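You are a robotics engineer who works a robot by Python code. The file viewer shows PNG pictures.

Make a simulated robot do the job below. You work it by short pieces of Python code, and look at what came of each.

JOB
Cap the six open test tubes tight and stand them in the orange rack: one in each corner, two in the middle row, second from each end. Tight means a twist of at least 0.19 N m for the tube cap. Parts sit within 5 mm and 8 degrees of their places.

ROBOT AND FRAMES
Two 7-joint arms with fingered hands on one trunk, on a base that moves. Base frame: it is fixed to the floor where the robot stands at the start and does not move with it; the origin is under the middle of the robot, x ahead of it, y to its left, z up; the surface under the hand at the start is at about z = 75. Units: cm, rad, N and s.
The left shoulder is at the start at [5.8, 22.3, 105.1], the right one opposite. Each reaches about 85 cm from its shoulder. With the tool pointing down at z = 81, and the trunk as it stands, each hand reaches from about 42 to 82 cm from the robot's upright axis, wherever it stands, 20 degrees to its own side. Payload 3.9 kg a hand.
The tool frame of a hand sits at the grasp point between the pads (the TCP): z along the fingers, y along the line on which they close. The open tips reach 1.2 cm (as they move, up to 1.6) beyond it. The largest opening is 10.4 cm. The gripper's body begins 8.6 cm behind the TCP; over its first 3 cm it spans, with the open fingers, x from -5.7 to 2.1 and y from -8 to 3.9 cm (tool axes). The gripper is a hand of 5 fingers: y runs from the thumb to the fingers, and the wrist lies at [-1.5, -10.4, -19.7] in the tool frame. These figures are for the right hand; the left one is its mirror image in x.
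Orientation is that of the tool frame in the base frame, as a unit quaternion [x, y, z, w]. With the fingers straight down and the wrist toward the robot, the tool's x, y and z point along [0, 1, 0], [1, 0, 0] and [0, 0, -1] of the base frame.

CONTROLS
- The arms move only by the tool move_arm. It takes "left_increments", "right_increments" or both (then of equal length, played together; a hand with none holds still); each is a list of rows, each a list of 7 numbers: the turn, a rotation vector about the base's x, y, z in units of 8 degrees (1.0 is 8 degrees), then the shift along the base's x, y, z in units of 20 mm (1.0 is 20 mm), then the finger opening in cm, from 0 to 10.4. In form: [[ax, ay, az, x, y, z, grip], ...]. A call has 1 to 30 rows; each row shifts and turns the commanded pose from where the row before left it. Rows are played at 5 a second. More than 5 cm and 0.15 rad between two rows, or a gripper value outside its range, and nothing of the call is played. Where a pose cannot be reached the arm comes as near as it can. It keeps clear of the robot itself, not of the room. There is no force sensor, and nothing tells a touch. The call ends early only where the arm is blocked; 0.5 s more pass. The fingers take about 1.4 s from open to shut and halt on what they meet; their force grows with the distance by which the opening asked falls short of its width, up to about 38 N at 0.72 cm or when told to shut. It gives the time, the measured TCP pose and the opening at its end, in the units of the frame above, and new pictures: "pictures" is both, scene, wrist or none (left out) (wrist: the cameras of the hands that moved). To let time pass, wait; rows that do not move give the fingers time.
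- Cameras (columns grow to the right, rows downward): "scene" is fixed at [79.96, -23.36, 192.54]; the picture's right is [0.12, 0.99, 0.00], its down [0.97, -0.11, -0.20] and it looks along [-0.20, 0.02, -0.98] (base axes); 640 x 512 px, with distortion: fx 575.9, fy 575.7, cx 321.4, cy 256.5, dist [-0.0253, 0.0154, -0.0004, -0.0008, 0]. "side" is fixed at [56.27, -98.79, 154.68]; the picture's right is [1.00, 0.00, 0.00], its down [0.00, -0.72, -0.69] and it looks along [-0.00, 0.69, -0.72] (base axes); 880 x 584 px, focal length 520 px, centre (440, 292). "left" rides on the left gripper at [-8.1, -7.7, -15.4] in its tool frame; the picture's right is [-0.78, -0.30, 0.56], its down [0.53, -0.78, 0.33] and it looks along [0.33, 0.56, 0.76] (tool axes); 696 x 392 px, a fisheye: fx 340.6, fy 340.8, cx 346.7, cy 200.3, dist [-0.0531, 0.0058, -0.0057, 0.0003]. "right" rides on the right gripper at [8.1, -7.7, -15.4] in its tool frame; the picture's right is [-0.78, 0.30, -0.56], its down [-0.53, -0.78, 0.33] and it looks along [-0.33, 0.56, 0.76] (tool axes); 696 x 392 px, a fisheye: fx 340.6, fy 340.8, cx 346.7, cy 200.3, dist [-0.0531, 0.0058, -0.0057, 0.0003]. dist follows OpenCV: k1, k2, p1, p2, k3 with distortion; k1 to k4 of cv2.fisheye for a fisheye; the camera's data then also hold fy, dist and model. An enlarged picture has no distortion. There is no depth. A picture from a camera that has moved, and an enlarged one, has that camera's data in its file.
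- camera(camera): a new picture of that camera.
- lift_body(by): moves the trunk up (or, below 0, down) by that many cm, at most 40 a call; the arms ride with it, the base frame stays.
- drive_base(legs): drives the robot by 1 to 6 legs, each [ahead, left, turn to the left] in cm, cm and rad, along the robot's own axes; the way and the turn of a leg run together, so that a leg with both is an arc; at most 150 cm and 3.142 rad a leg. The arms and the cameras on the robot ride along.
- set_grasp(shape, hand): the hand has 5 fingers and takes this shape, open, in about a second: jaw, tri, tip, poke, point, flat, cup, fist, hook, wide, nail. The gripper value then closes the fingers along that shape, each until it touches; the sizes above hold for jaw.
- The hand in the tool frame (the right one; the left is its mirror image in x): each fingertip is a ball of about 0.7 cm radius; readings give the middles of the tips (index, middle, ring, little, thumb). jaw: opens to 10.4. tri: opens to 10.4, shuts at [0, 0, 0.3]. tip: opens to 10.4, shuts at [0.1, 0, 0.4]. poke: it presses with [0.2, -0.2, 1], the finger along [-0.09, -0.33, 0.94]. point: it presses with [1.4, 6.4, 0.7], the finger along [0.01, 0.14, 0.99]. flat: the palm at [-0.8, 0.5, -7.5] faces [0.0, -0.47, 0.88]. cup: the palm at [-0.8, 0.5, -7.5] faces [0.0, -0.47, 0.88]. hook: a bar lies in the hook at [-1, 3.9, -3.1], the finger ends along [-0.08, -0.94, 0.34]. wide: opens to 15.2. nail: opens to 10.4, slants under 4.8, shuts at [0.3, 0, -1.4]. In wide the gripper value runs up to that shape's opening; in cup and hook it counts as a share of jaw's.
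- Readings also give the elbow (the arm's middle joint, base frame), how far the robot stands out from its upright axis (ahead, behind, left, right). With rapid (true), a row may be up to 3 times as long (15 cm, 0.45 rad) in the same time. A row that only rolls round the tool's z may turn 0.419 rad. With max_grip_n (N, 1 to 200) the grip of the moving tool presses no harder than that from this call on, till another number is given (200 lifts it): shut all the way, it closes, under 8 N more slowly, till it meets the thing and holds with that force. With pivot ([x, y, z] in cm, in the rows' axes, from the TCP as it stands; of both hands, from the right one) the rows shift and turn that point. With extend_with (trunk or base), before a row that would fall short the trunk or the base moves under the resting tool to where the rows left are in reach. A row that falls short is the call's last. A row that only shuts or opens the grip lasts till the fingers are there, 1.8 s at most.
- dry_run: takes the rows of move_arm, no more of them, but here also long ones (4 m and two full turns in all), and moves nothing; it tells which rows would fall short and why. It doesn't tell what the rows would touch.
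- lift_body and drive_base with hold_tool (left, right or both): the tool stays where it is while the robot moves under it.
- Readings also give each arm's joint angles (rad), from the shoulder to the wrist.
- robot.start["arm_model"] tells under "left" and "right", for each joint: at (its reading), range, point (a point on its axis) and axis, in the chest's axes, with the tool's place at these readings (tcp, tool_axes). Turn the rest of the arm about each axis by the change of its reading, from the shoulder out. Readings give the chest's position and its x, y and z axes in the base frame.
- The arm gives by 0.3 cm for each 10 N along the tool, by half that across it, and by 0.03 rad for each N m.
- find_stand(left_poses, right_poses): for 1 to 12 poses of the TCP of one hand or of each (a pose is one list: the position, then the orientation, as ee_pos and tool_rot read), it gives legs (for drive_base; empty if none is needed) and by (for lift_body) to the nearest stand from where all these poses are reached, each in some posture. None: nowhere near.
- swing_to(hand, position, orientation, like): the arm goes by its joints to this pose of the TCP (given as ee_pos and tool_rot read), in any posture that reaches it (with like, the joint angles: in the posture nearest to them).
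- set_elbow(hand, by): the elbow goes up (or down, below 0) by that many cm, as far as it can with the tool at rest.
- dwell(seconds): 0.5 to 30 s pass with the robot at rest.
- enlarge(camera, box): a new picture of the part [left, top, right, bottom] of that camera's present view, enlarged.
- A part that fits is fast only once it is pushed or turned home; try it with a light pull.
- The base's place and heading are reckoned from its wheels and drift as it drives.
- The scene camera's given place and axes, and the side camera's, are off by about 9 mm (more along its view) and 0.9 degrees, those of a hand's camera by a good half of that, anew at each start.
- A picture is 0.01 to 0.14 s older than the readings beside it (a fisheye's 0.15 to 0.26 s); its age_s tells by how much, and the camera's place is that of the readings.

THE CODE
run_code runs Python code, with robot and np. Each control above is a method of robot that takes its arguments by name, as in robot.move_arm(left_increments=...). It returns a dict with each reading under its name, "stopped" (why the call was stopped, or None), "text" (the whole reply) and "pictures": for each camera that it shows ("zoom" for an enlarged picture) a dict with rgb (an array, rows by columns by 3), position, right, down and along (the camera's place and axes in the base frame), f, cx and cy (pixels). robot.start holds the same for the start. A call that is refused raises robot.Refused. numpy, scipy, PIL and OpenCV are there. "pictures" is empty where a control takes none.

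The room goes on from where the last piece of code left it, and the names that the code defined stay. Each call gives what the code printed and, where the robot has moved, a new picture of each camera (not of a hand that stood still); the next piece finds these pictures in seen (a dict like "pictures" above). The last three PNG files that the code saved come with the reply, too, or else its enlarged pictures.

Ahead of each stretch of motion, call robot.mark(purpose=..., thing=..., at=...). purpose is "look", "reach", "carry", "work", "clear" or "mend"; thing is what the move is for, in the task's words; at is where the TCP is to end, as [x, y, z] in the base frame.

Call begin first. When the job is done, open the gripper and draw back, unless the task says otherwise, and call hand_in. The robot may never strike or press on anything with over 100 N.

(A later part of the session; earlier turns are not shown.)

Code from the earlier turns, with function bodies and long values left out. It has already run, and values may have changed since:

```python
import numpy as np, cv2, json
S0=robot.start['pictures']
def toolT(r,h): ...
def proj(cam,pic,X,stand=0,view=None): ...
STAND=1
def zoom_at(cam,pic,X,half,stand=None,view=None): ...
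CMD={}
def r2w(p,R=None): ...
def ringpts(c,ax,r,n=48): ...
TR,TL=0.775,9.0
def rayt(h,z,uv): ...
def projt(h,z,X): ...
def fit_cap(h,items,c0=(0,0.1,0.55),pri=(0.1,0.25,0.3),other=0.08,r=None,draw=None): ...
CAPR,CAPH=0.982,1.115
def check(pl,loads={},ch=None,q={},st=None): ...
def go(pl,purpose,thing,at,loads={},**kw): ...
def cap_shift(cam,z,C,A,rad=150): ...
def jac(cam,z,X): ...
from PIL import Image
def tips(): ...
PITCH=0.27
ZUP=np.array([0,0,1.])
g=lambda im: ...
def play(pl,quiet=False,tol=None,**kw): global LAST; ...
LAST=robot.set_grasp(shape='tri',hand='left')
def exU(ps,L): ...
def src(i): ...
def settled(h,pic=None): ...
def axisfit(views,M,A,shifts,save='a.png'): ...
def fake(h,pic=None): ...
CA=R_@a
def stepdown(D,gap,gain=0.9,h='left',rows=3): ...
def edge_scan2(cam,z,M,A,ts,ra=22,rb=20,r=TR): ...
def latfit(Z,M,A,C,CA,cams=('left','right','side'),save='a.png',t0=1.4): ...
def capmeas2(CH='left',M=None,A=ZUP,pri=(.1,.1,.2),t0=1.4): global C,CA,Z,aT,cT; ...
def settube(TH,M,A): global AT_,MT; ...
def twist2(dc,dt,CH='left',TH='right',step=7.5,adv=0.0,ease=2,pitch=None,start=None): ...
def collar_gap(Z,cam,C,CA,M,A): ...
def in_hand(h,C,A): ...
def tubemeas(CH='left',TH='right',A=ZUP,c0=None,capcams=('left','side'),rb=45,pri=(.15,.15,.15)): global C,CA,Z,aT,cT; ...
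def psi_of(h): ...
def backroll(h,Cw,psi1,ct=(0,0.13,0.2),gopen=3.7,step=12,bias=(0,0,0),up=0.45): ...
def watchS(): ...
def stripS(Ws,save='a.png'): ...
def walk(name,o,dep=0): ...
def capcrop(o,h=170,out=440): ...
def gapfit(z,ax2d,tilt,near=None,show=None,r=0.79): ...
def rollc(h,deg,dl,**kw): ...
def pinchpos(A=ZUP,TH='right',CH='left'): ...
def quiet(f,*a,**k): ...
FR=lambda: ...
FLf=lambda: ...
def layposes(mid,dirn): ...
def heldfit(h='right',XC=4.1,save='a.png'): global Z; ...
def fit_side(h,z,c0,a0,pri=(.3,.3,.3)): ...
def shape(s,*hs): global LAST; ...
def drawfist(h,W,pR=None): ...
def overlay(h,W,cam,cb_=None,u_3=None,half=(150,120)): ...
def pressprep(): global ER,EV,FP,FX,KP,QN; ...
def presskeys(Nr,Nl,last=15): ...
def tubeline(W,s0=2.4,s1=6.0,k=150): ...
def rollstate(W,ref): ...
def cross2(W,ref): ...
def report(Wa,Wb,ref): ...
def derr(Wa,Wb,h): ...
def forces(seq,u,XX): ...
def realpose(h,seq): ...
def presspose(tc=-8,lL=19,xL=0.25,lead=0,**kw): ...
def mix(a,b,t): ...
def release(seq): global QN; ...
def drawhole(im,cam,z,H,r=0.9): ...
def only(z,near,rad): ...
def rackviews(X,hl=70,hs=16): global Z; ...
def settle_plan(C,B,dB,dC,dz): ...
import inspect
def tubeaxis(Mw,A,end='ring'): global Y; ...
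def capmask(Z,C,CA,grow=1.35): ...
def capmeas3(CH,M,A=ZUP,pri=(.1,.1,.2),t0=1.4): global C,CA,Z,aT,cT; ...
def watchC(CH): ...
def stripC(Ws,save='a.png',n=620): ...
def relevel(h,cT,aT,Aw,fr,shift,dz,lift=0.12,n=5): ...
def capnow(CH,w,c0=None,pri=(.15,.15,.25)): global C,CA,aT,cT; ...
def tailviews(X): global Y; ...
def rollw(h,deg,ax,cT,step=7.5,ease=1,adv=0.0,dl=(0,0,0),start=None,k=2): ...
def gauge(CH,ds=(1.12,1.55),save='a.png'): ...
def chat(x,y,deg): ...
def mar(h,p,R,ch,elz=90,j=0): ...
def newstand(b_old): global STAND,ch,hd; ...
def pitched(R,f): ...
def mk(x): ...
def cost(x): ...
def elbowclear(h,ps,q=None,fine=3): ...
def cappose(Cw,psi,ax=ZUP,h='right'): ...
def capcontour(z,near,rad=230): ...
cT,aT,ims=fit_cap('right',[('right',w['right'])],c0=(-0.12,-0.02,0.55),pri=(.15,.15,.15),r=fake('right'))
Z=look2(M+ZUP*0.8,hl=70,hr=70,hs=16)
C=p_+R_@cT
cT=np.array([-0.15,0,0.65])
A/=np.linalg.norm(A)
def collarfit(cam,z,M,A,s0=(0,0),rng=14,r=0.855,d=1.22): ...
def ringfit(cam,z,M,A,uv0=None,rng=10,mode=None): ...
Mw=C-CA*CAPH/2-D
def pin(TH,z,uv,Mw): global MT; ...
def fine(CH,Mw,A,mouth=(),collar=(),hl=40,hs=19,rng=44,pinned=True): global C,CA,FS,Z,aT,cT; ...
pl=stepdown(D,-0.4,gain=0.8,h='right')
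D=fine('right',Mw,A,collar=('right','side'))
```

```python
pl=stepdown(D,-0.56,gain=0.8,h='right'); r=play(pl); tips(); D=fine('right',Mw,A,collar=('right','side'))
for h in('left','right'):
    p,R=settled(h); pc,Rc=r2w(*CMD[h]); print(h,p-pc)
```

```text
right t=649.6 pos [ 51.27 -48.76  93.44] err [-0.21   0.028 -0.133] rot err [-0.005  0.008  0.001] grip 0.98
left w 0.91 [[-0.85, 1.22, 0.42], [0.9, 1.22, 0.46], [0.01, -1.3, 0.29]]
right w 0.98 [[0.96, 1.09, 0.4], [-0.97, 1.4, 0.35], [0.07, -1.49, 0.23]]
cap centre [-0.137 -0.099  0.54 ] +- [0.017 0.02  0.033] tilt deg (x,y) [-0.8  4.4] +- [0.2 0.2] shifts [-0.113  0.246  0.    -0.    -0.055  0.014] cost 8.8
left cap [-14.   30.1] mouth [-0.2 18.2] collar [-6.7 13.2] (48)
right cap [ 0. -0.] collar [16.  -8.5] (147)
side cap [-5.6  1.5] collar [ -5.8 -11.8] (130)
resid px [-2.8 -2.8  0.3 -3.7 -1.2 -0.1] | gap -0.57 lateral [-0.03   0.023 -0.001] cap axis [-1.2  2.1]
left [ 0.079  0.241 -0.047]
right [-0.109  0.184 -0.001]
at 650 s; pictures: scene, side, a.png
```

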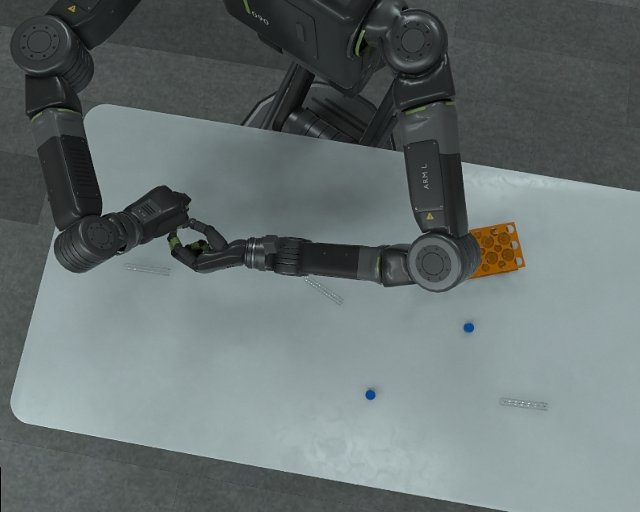

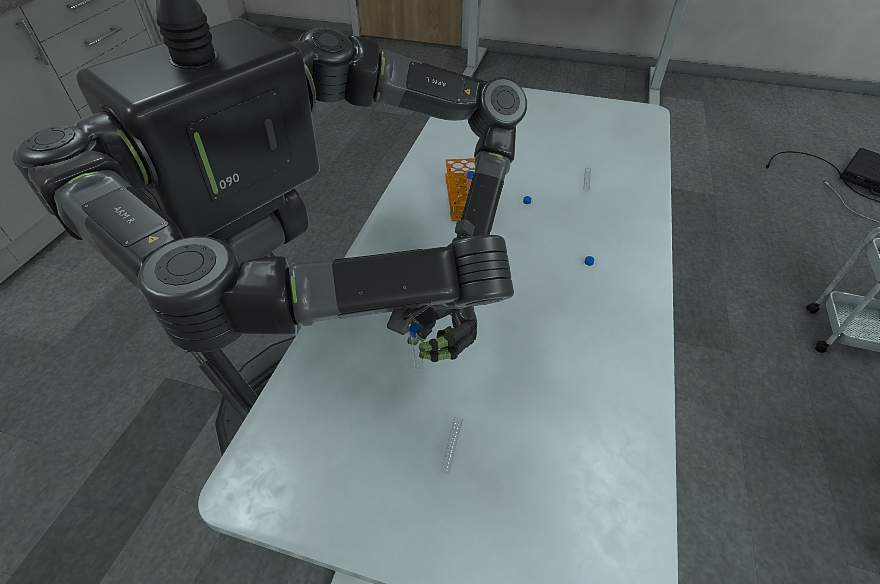

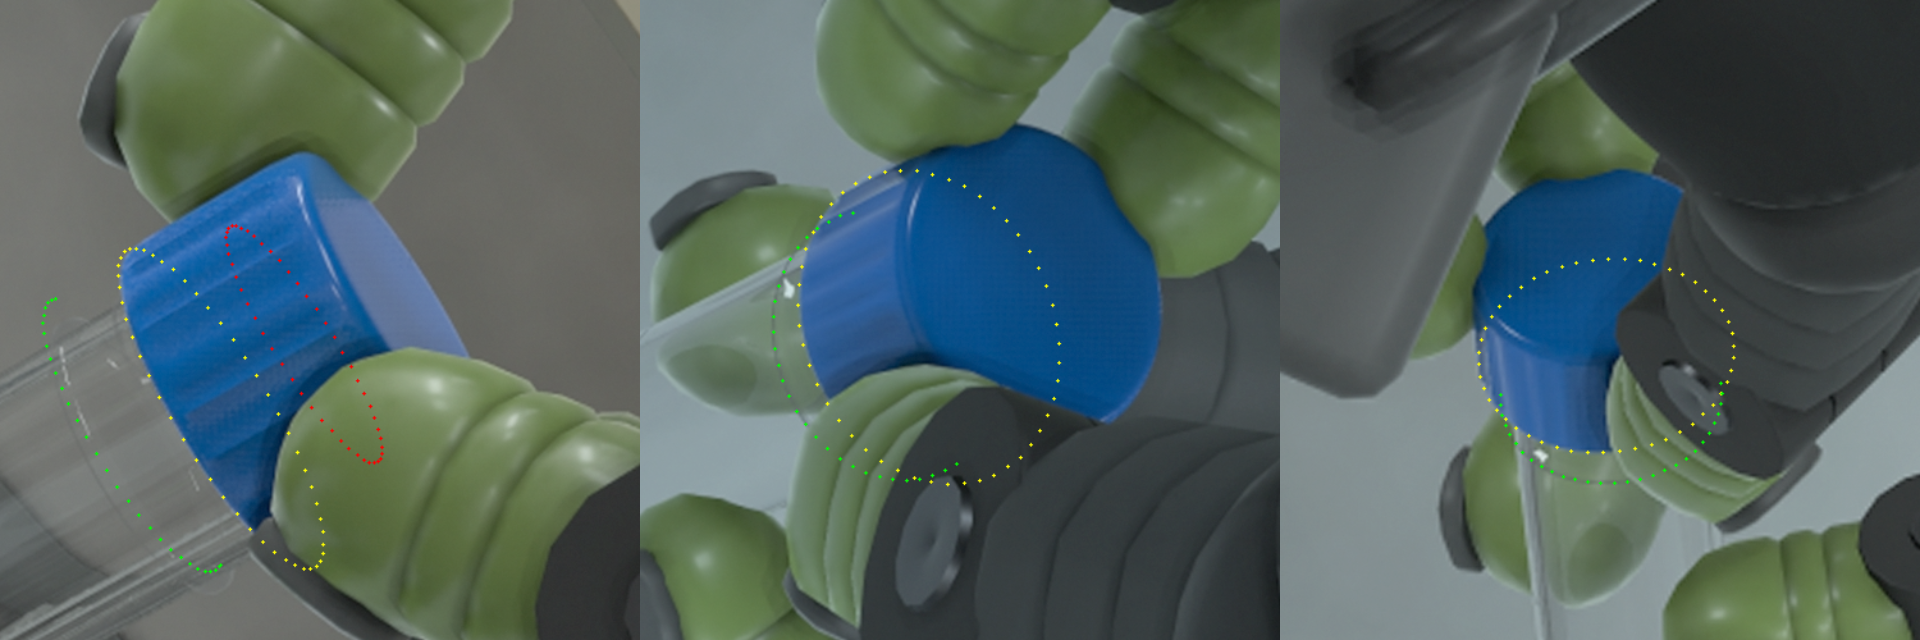

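```python
def watchT(TH='left'):
    p,R=settled(TH); sg=-1 if TH=='left' else 1; X=p+R@[sg*1.3,0,0.4]; CH='right' if TH=='left' else 'left'
    return {'left':zoom_at(TH,robot.camera(camera=TH)['pictures'][TH],X,62),'right':zoom_at(CH,robot.camera(camera=CH)['pictures'][CH],X+ZUP*0.8,58),'side':zoom_at('side',S0['side'],X-ZUP*1.2,26)}
Ws=[watchT()]; AX=A.copy(); TURN=0
pl={'right':rollw('right',50,AX,cT,adv=0.06)}; r=go(pl,'work','tube cap',pl['right'][-1][0]); tips(); TURN+=50
Ws.append(watchT()); stripC(Ws[-2:],'b.png'); D=fine('right',Mw,A,collar=('right','side'))
```

```text
rows 8 | every row is in reach
right t=651.7 pos [ 51.27 -48.5   93.41] err [-0.238  0.157 -0.103] rot err [ 0.005  0.003 -0.001] grip 0.97
left w 0.89 [[-0.85, 1.22, 0.42], [0.9, 1.22, 0.46], [0.01, -1.3, 0.29]]
right w 0.97 [[0.96, 1.09, 0.4], [-0.97, 1.4, 0.35], [0.07, -1.49, 0.23]]
cap centre [-0.121 -0.101  0.489] +- [0.017 0.016 0.032] tilt deg (x,y) [-1.8  6.3] +- [0.4 1. ] shifts [-0.128 -0.046  0.    -0.     1.029  0.412] cost 239.6
left cap [-17.   -6.1] mouth [-2.7 17.6] collar [ 4.8 19.6] (61)
right cap [0.  0.2] collar [ -7.  -17.4] (149)
side cap [19.9  1.7] collar [-29.   31.9] (127)
resid px [ -5.4  -1.2  22.1 -14.3 -22.3  24.1] | gap -0.56 lateral [0.151 0.176 0.001] cap axis [1.3 3.3]
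at 652 s; pictures: scene, right, side, b.png, a.png
```

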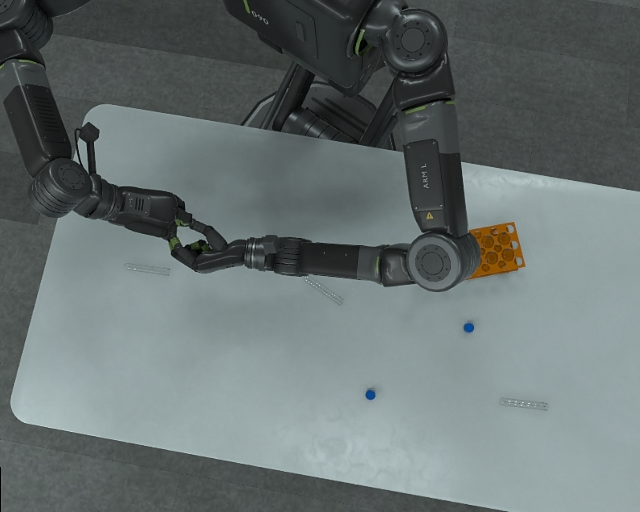

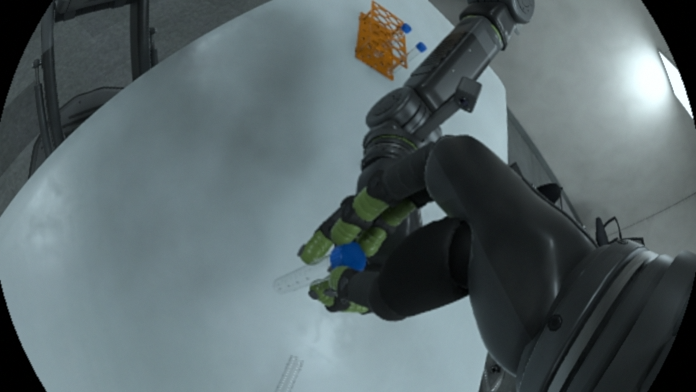

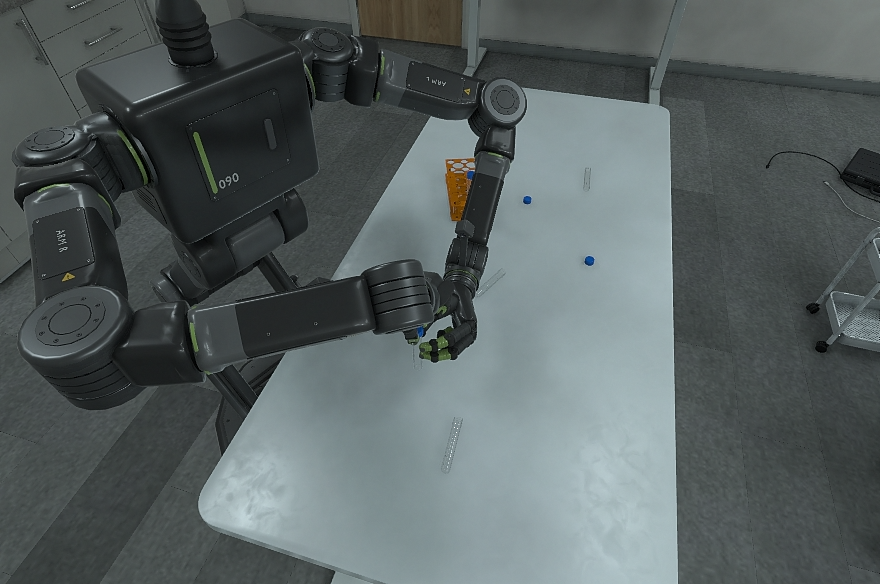

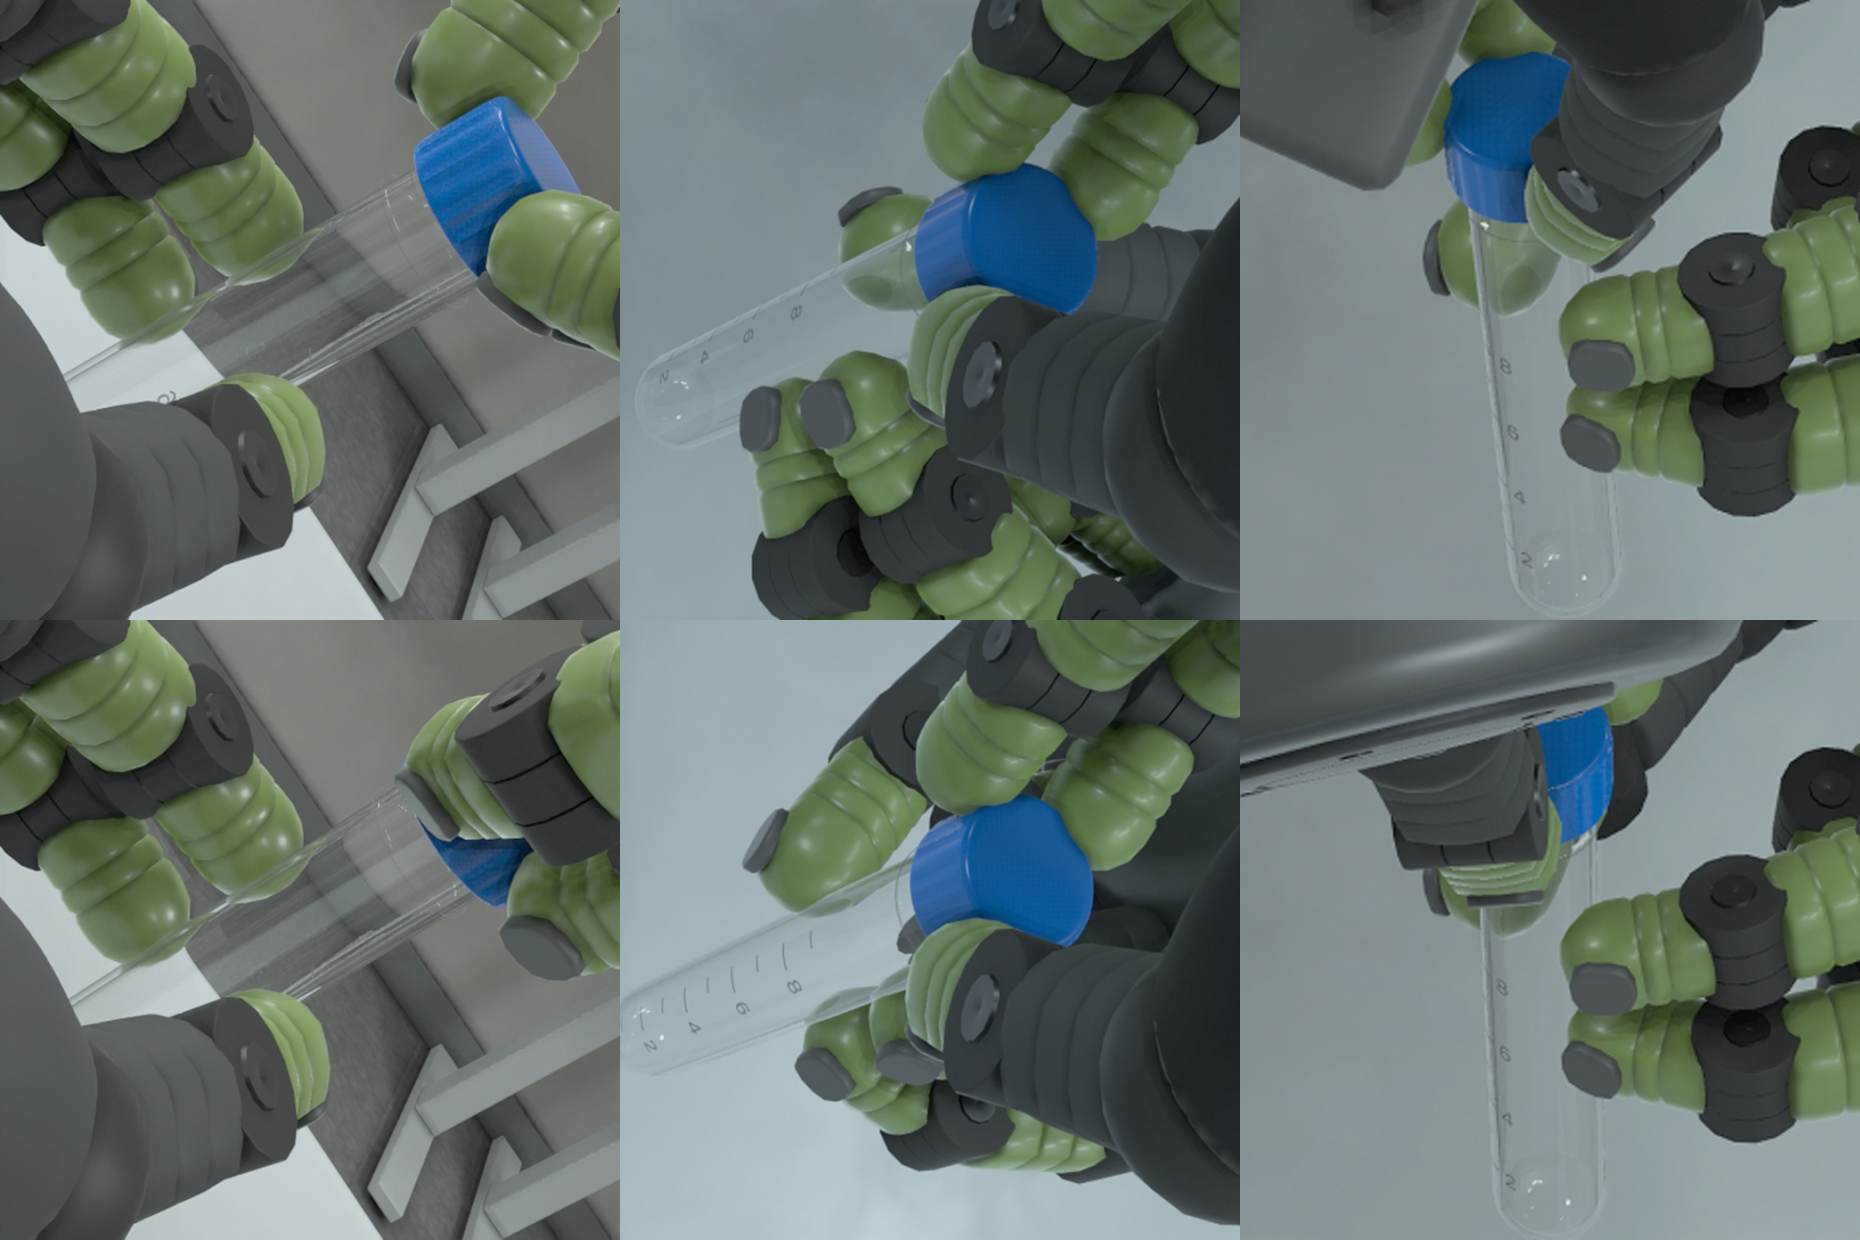

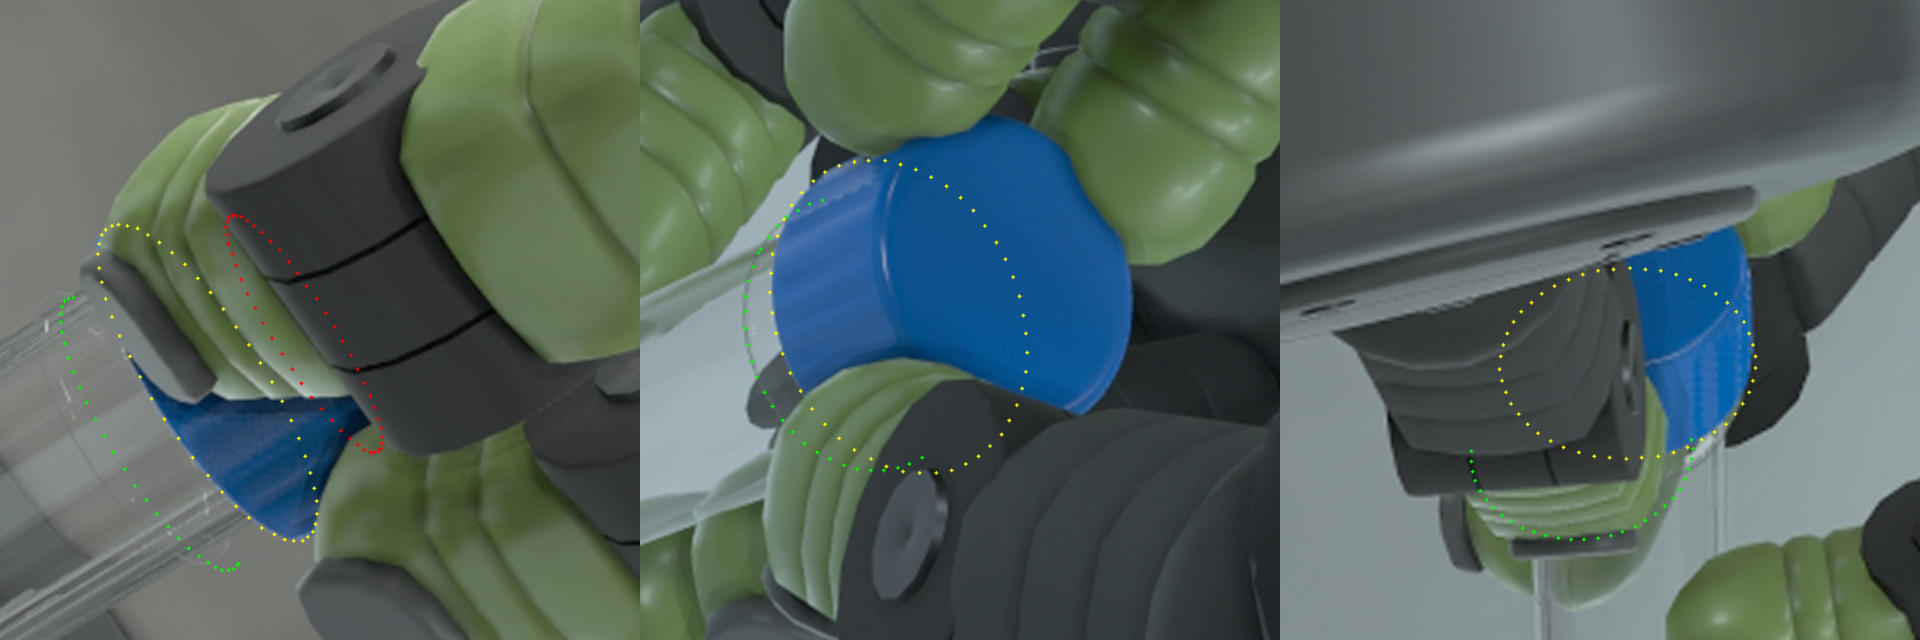

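```python
def gaugeC(CH,show=None):
    z=zoom_at(CH,robot.camera(camera=CH)['pictures'][CH],settled(CH)[0]-ZUP*1.0,48); u=projt(CH,z,np.array([cT,cT-aT*1.0])); ax=u[1]-u[0]; ax/=np.linalg.norm(ax)
    return gapfit(z,ax,55,near=u[0],show=show,r=0.855)
sh=[]; G=[gaugeC('right',sh)]
pl={'right':rollw('right',60,AX,cT,adv=0.045,dl=(-0.05,-0.05,0))}; r=go(pl,'work','tube cap',pl['right'][-1][0]); tips(); TURN+=60
Ws.append(watchT()); stripC(Ws[-2:],'b.png'); G.append(gaugeC('right',sh)); Image.fromarray(np.hstack(sh)).save('a.png')
for h in('left','right'):
    p,R=settled(h); pc,Rc=r2w(*CMD[h]); print(h,p-pc)
```

```text
collar line 1.128 below cap centre; tilt 56 cost 2 score 84
rows 9 | every row is in reach
right t=653.8 pos [ 51.58 -48.65  93.4 ] err [-0.017  0.01  -0.07 ] rot err [-0.001  0.001  0.004] grip 1.24
left w 1.18 [[-0.88, 1.16, 0.27], [0.9, 1.22, 0.46], [0.01, -1.3, 0.29]]
right w 1.24 [[0.96, 1.09, 0.4], [-0.97, 1.4, 0.35], [0.07, -1.49, 0.23]]
collar line 1.020 below cap centre; tilt 53 cost 4 score 171
left [ 0.06   0.174 -0.047]
right [-0.134  0.142  0.006]
at 654 s; pictures: scene, right, side, b.png, a.png
```

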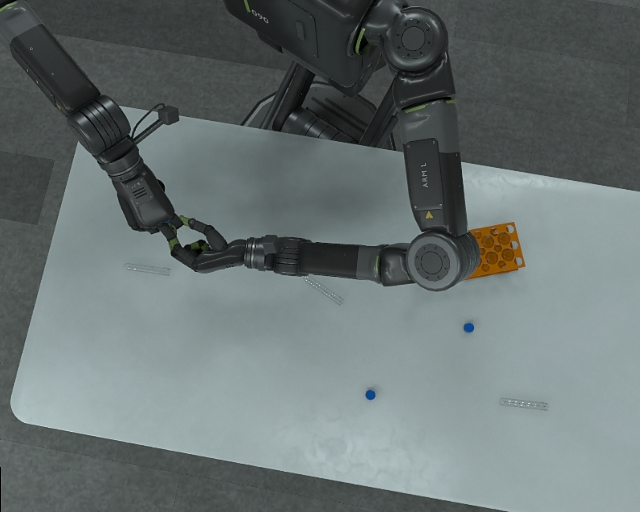

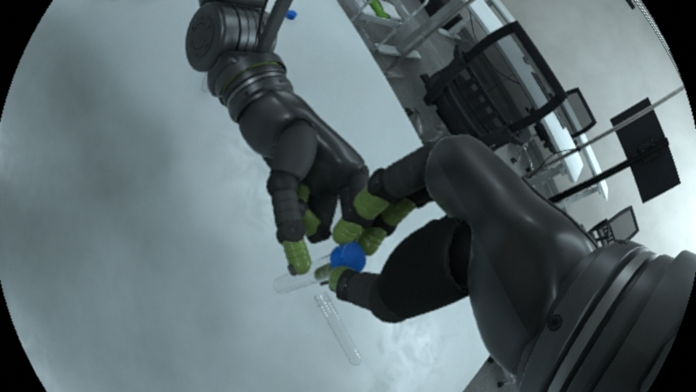

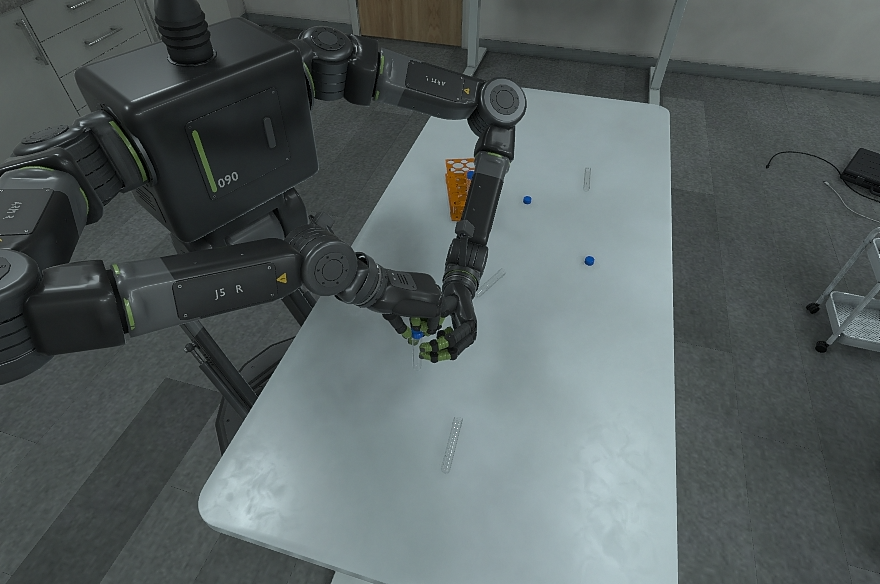

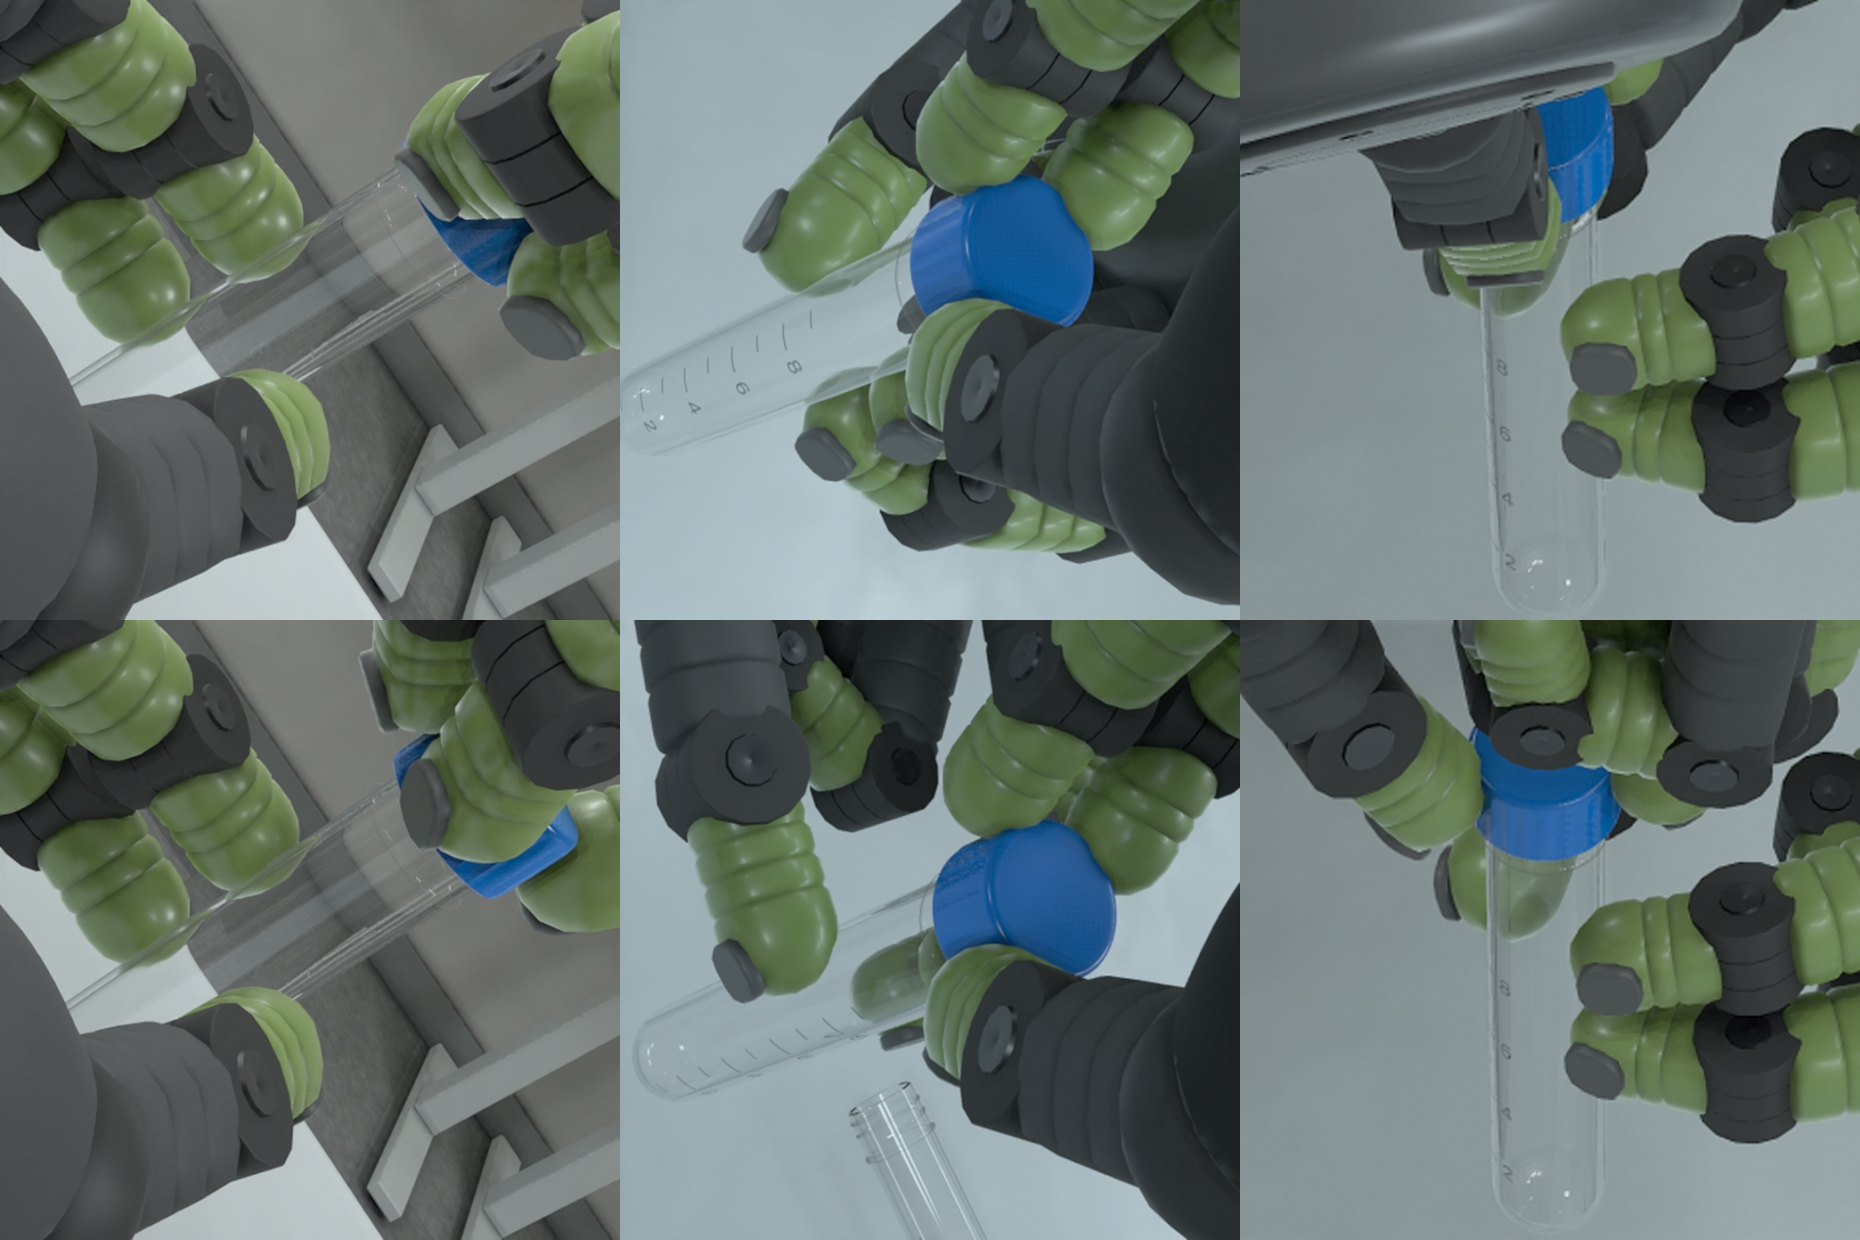

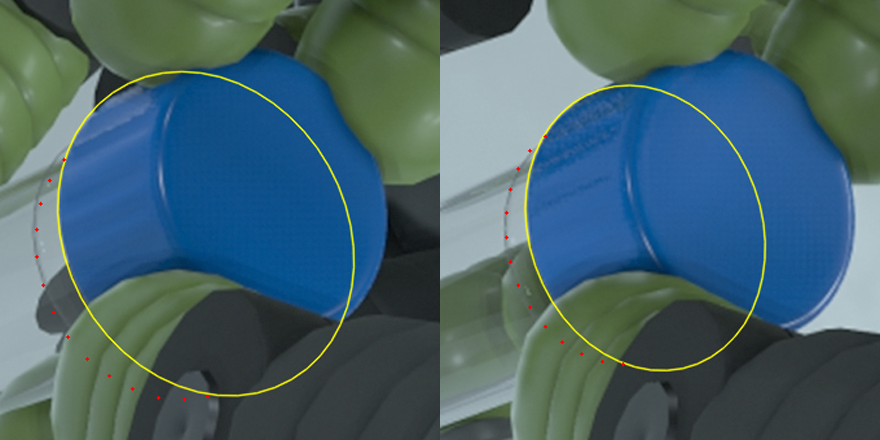

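```python
def turn(CH,deg,dl=(0,0,0),step=7.5):
    global TURN
    TH='left' if CH=='right' else 'right'
    pl={CH:rollw(CH,deg,AX,cT,adv=PITCH*deg/360,dl=dl,step=step)}; r=go(pl,'work','tube cap',pl[CH][-1][0]); tips(); TURN+=deg
    Ws.append(watchT(TH)); stripC(Ws[-2:],'b.png'); sh=[]
    try: G.append(gaugeC(CH,sh)); zs=zoom_at('side',S0['side'],settled(CH)[0]-ZUP*1.0,13); gapfit(zs,np.array([0.,1]),50,show=sh,r=0.855)
    except Exception as e: print(e)
    if sh: Image.fromarray(np.hstack(sh)).save('a.png')
    for h in('left','right'):
        p,R=settled(h); pc,Rc=r2w(*CMD[h]); print(h,p-pc)
    print('turned',TURN,'psi',psi_of(CH),LAST[CH+'_joint angles'])
turn('right',55)
```

```text
rows 9 | every row is in reach
right t=656.1 pos [ 51.52 -48.57  93.39] err [-0.183  0.175 -0.041] rot err [ 0.002 -0.     0.003] grip 1.05
left w 1.20 [[-0.88, 1.16, 0.27], [0.9, 1.22, 0.46], [0.01, -1.3, 0.29]]
right w 1.05 [[0.96, 1.09, 0.4], [-0.97, 1.4, 0.35], [0.02, -1.47, 0.4]]
collar line 0.988 below cap centre; tilt 54 cost 3 score 169
collar line 0.924 below cap centre; tilt 52 cost 0 score 102
left [ 0.09   0.192 -0.029]
right [-0.05   0.17  -0.065]
turned 165 psi 7.078759287845287 [1.836, 0.353, -1.827, 2.042, 0.927, -1.358, 1.707]
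at 656 s; pictures: scene, right, side, b.png, a.png
```

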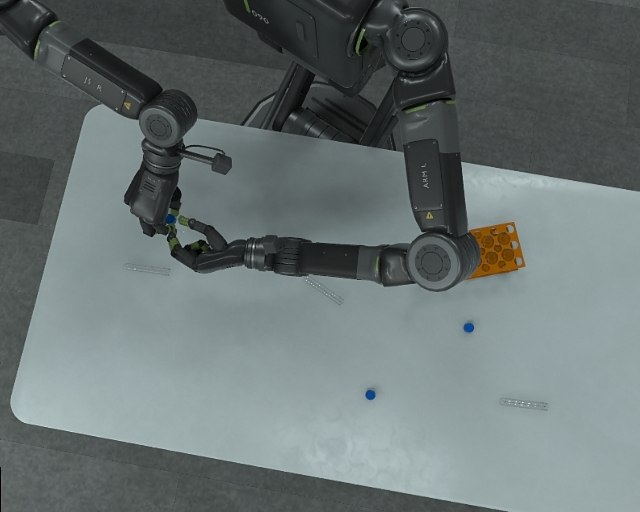

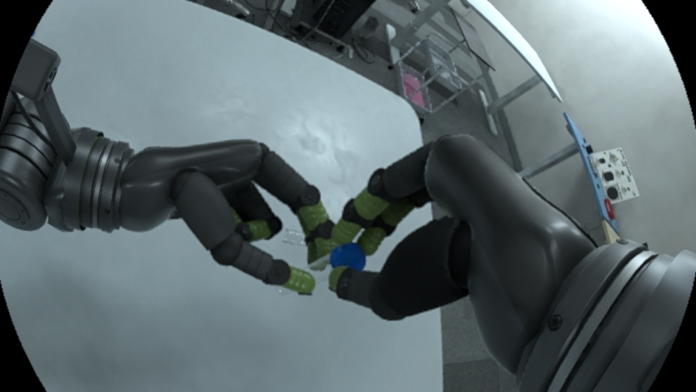

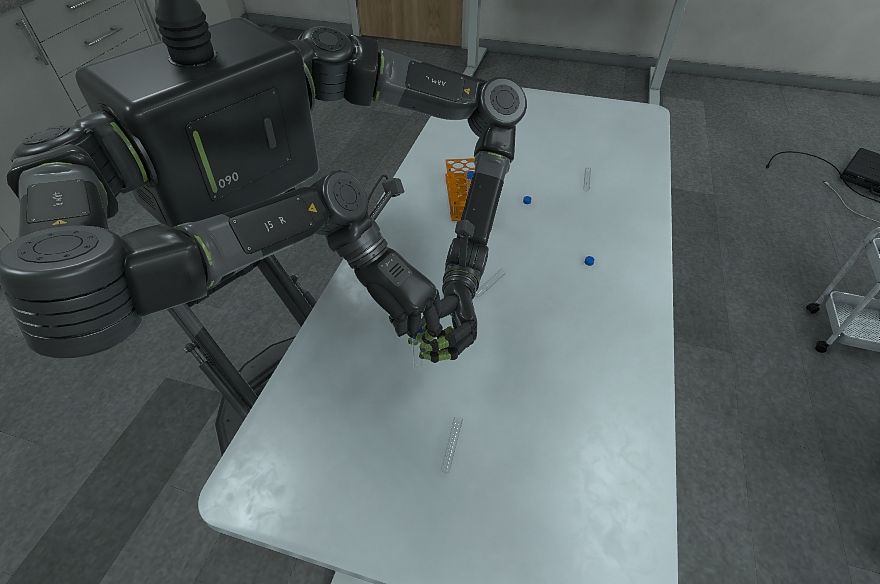

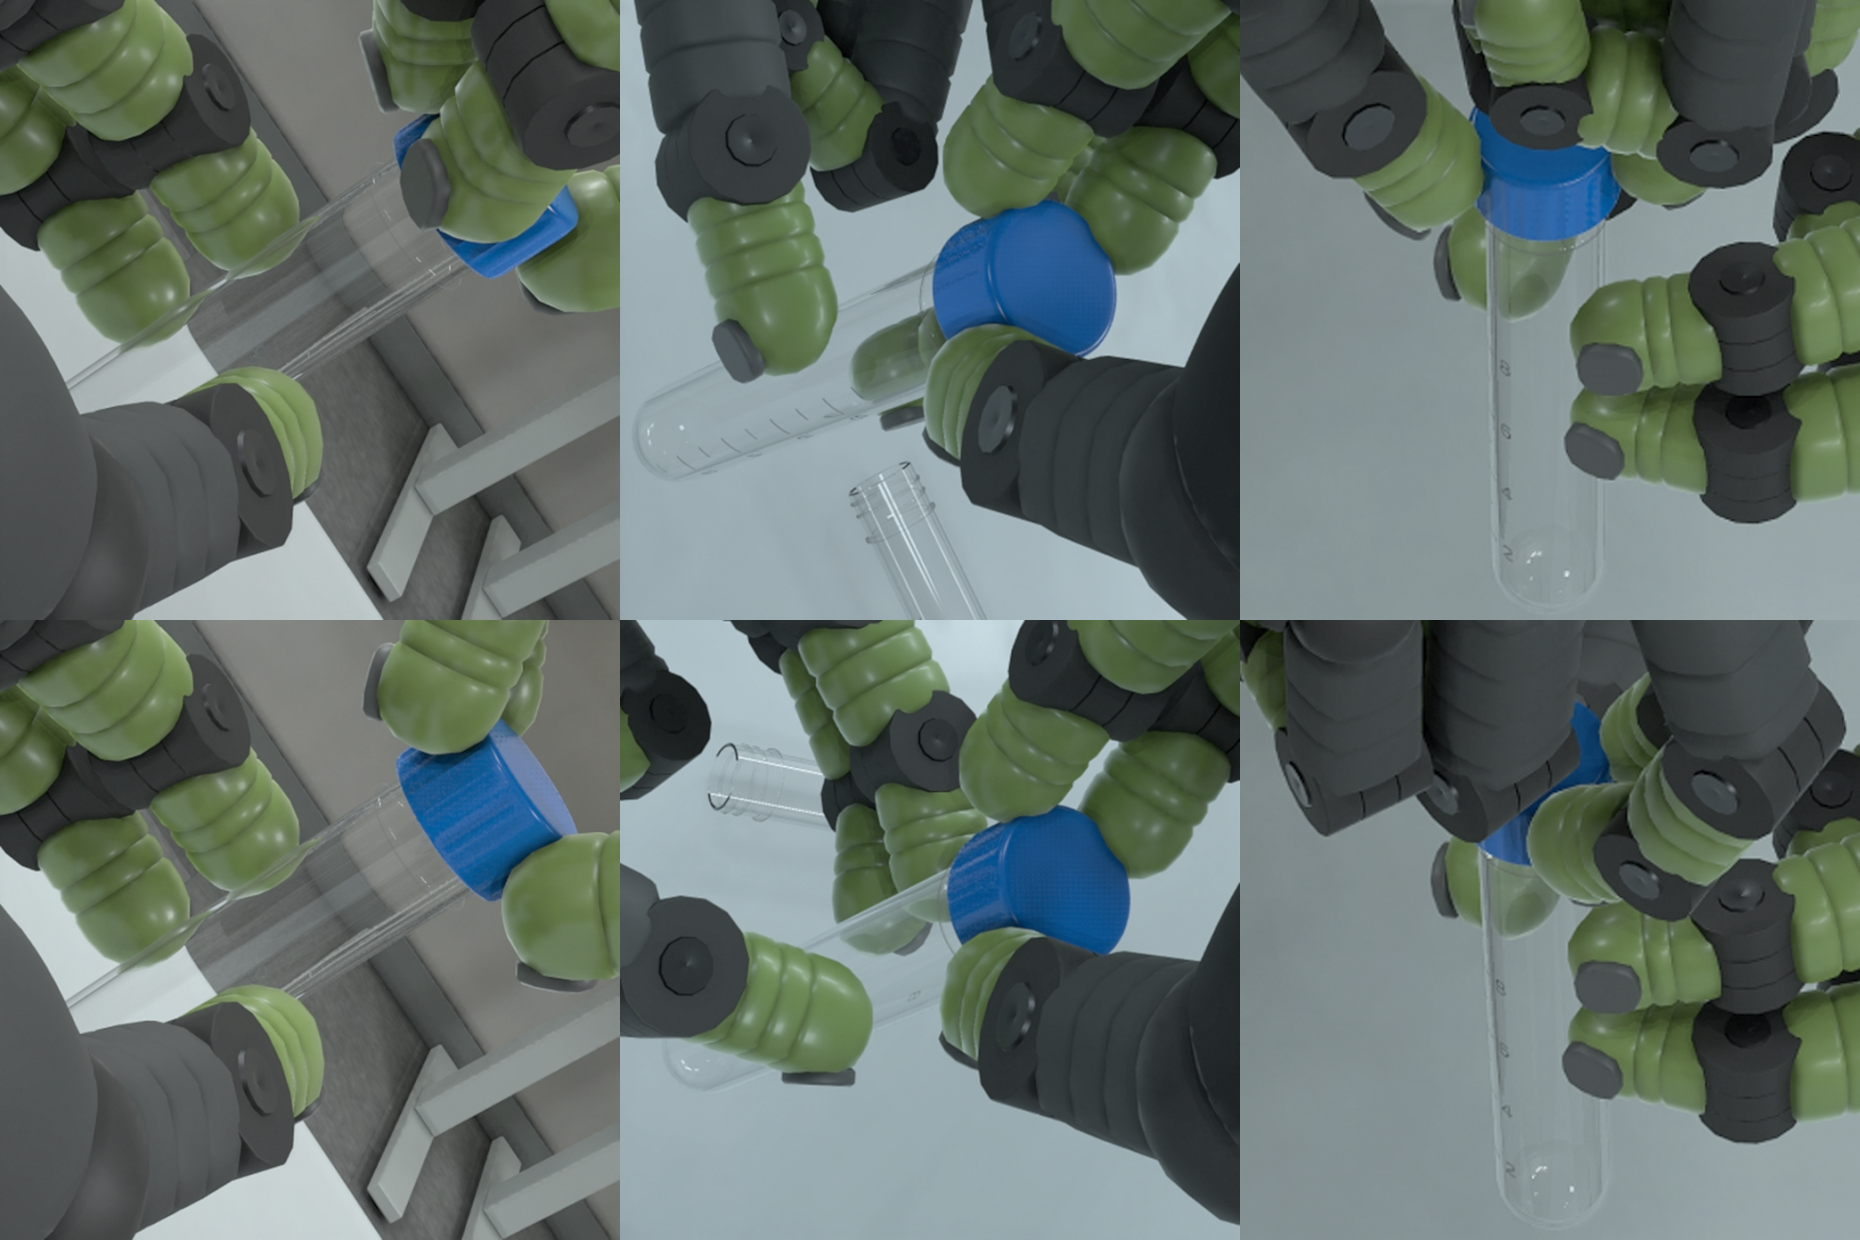

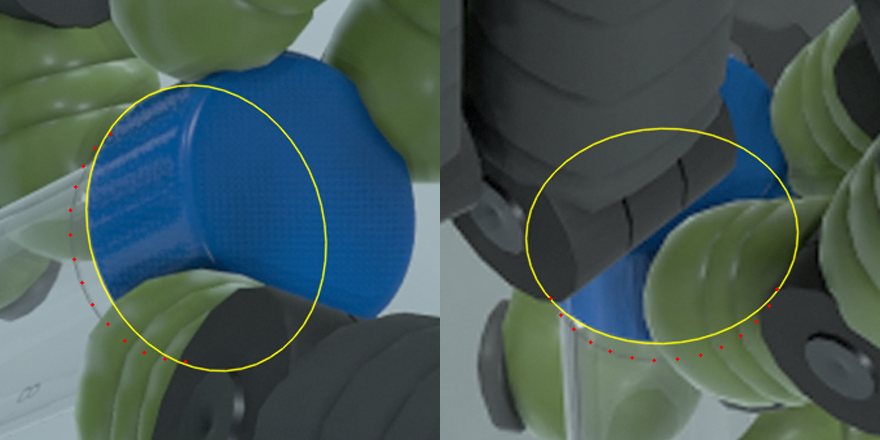

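```python
L_=rollw('right',50,AX,cT,adv=PITCH*50/360); L_+=[(L_[-1][0]+ZUP*0.15,L_[-1][1],0.0)]
Bs=check({'right':L_}); r=go({'right':L_},'work','tube cap',L_[-1][0]); tips(); TURN+=50
Ws.append(watchT()); stripC(Ws[-2:],'b.png'); sh=[]; G.append(gaugeC('right',sh)); Image.fromarray(np.hstack(sh)).save('a.png')
for h in('left','right'):
    p,R=settled(h); pc,Rc=r2w(*CMD[h]); print(h,p-pc)
print(LAST['right_joint angles'])
```

```text
right: arm-table 32.9 hand-table 17.2 rack 41.9(row 4) joint margin 0.12(j6) maxdq 0.10 ikerr 0.000 end q [ 1.77  0.08 -1.75  1.73  1.19 -1.89  2.36] elbow [ 29. -60. 118.]
left-right clearance [1.6 1.6 1.6 1.6 1.6 1.6 1.6 1.7 1.7 1.8]
rows 9 | every row is in reach
right t=658.5 pos [ 51.7  -48.66  93.28] err [-0.002  0.209 -0.264] rot err [-0.002  0.001 -0.   ] grip 1.16
left w 1.24 [[-0.88, 1.16, 0.27], [0.92, 1.24, 0.28], [-0.13, -1.29, 0.35]]
right w 1.16 [[0.85, 1.18, 0.38], [-0.97, 1.4, 0.35], [0.12, -1.43, 0.27]]
collar line 0.920 below cap centre; tilt 52 cost 4 score 264
left [ 0.09   0.197 -0.023]
right [ 0.068  0.25  -0.213]
[1.819, 0.059, -1.806, 1.733, 1.237, -1.84, 2.388]
at 658 s; pictures: scene, right, side, b.png, a.png
```

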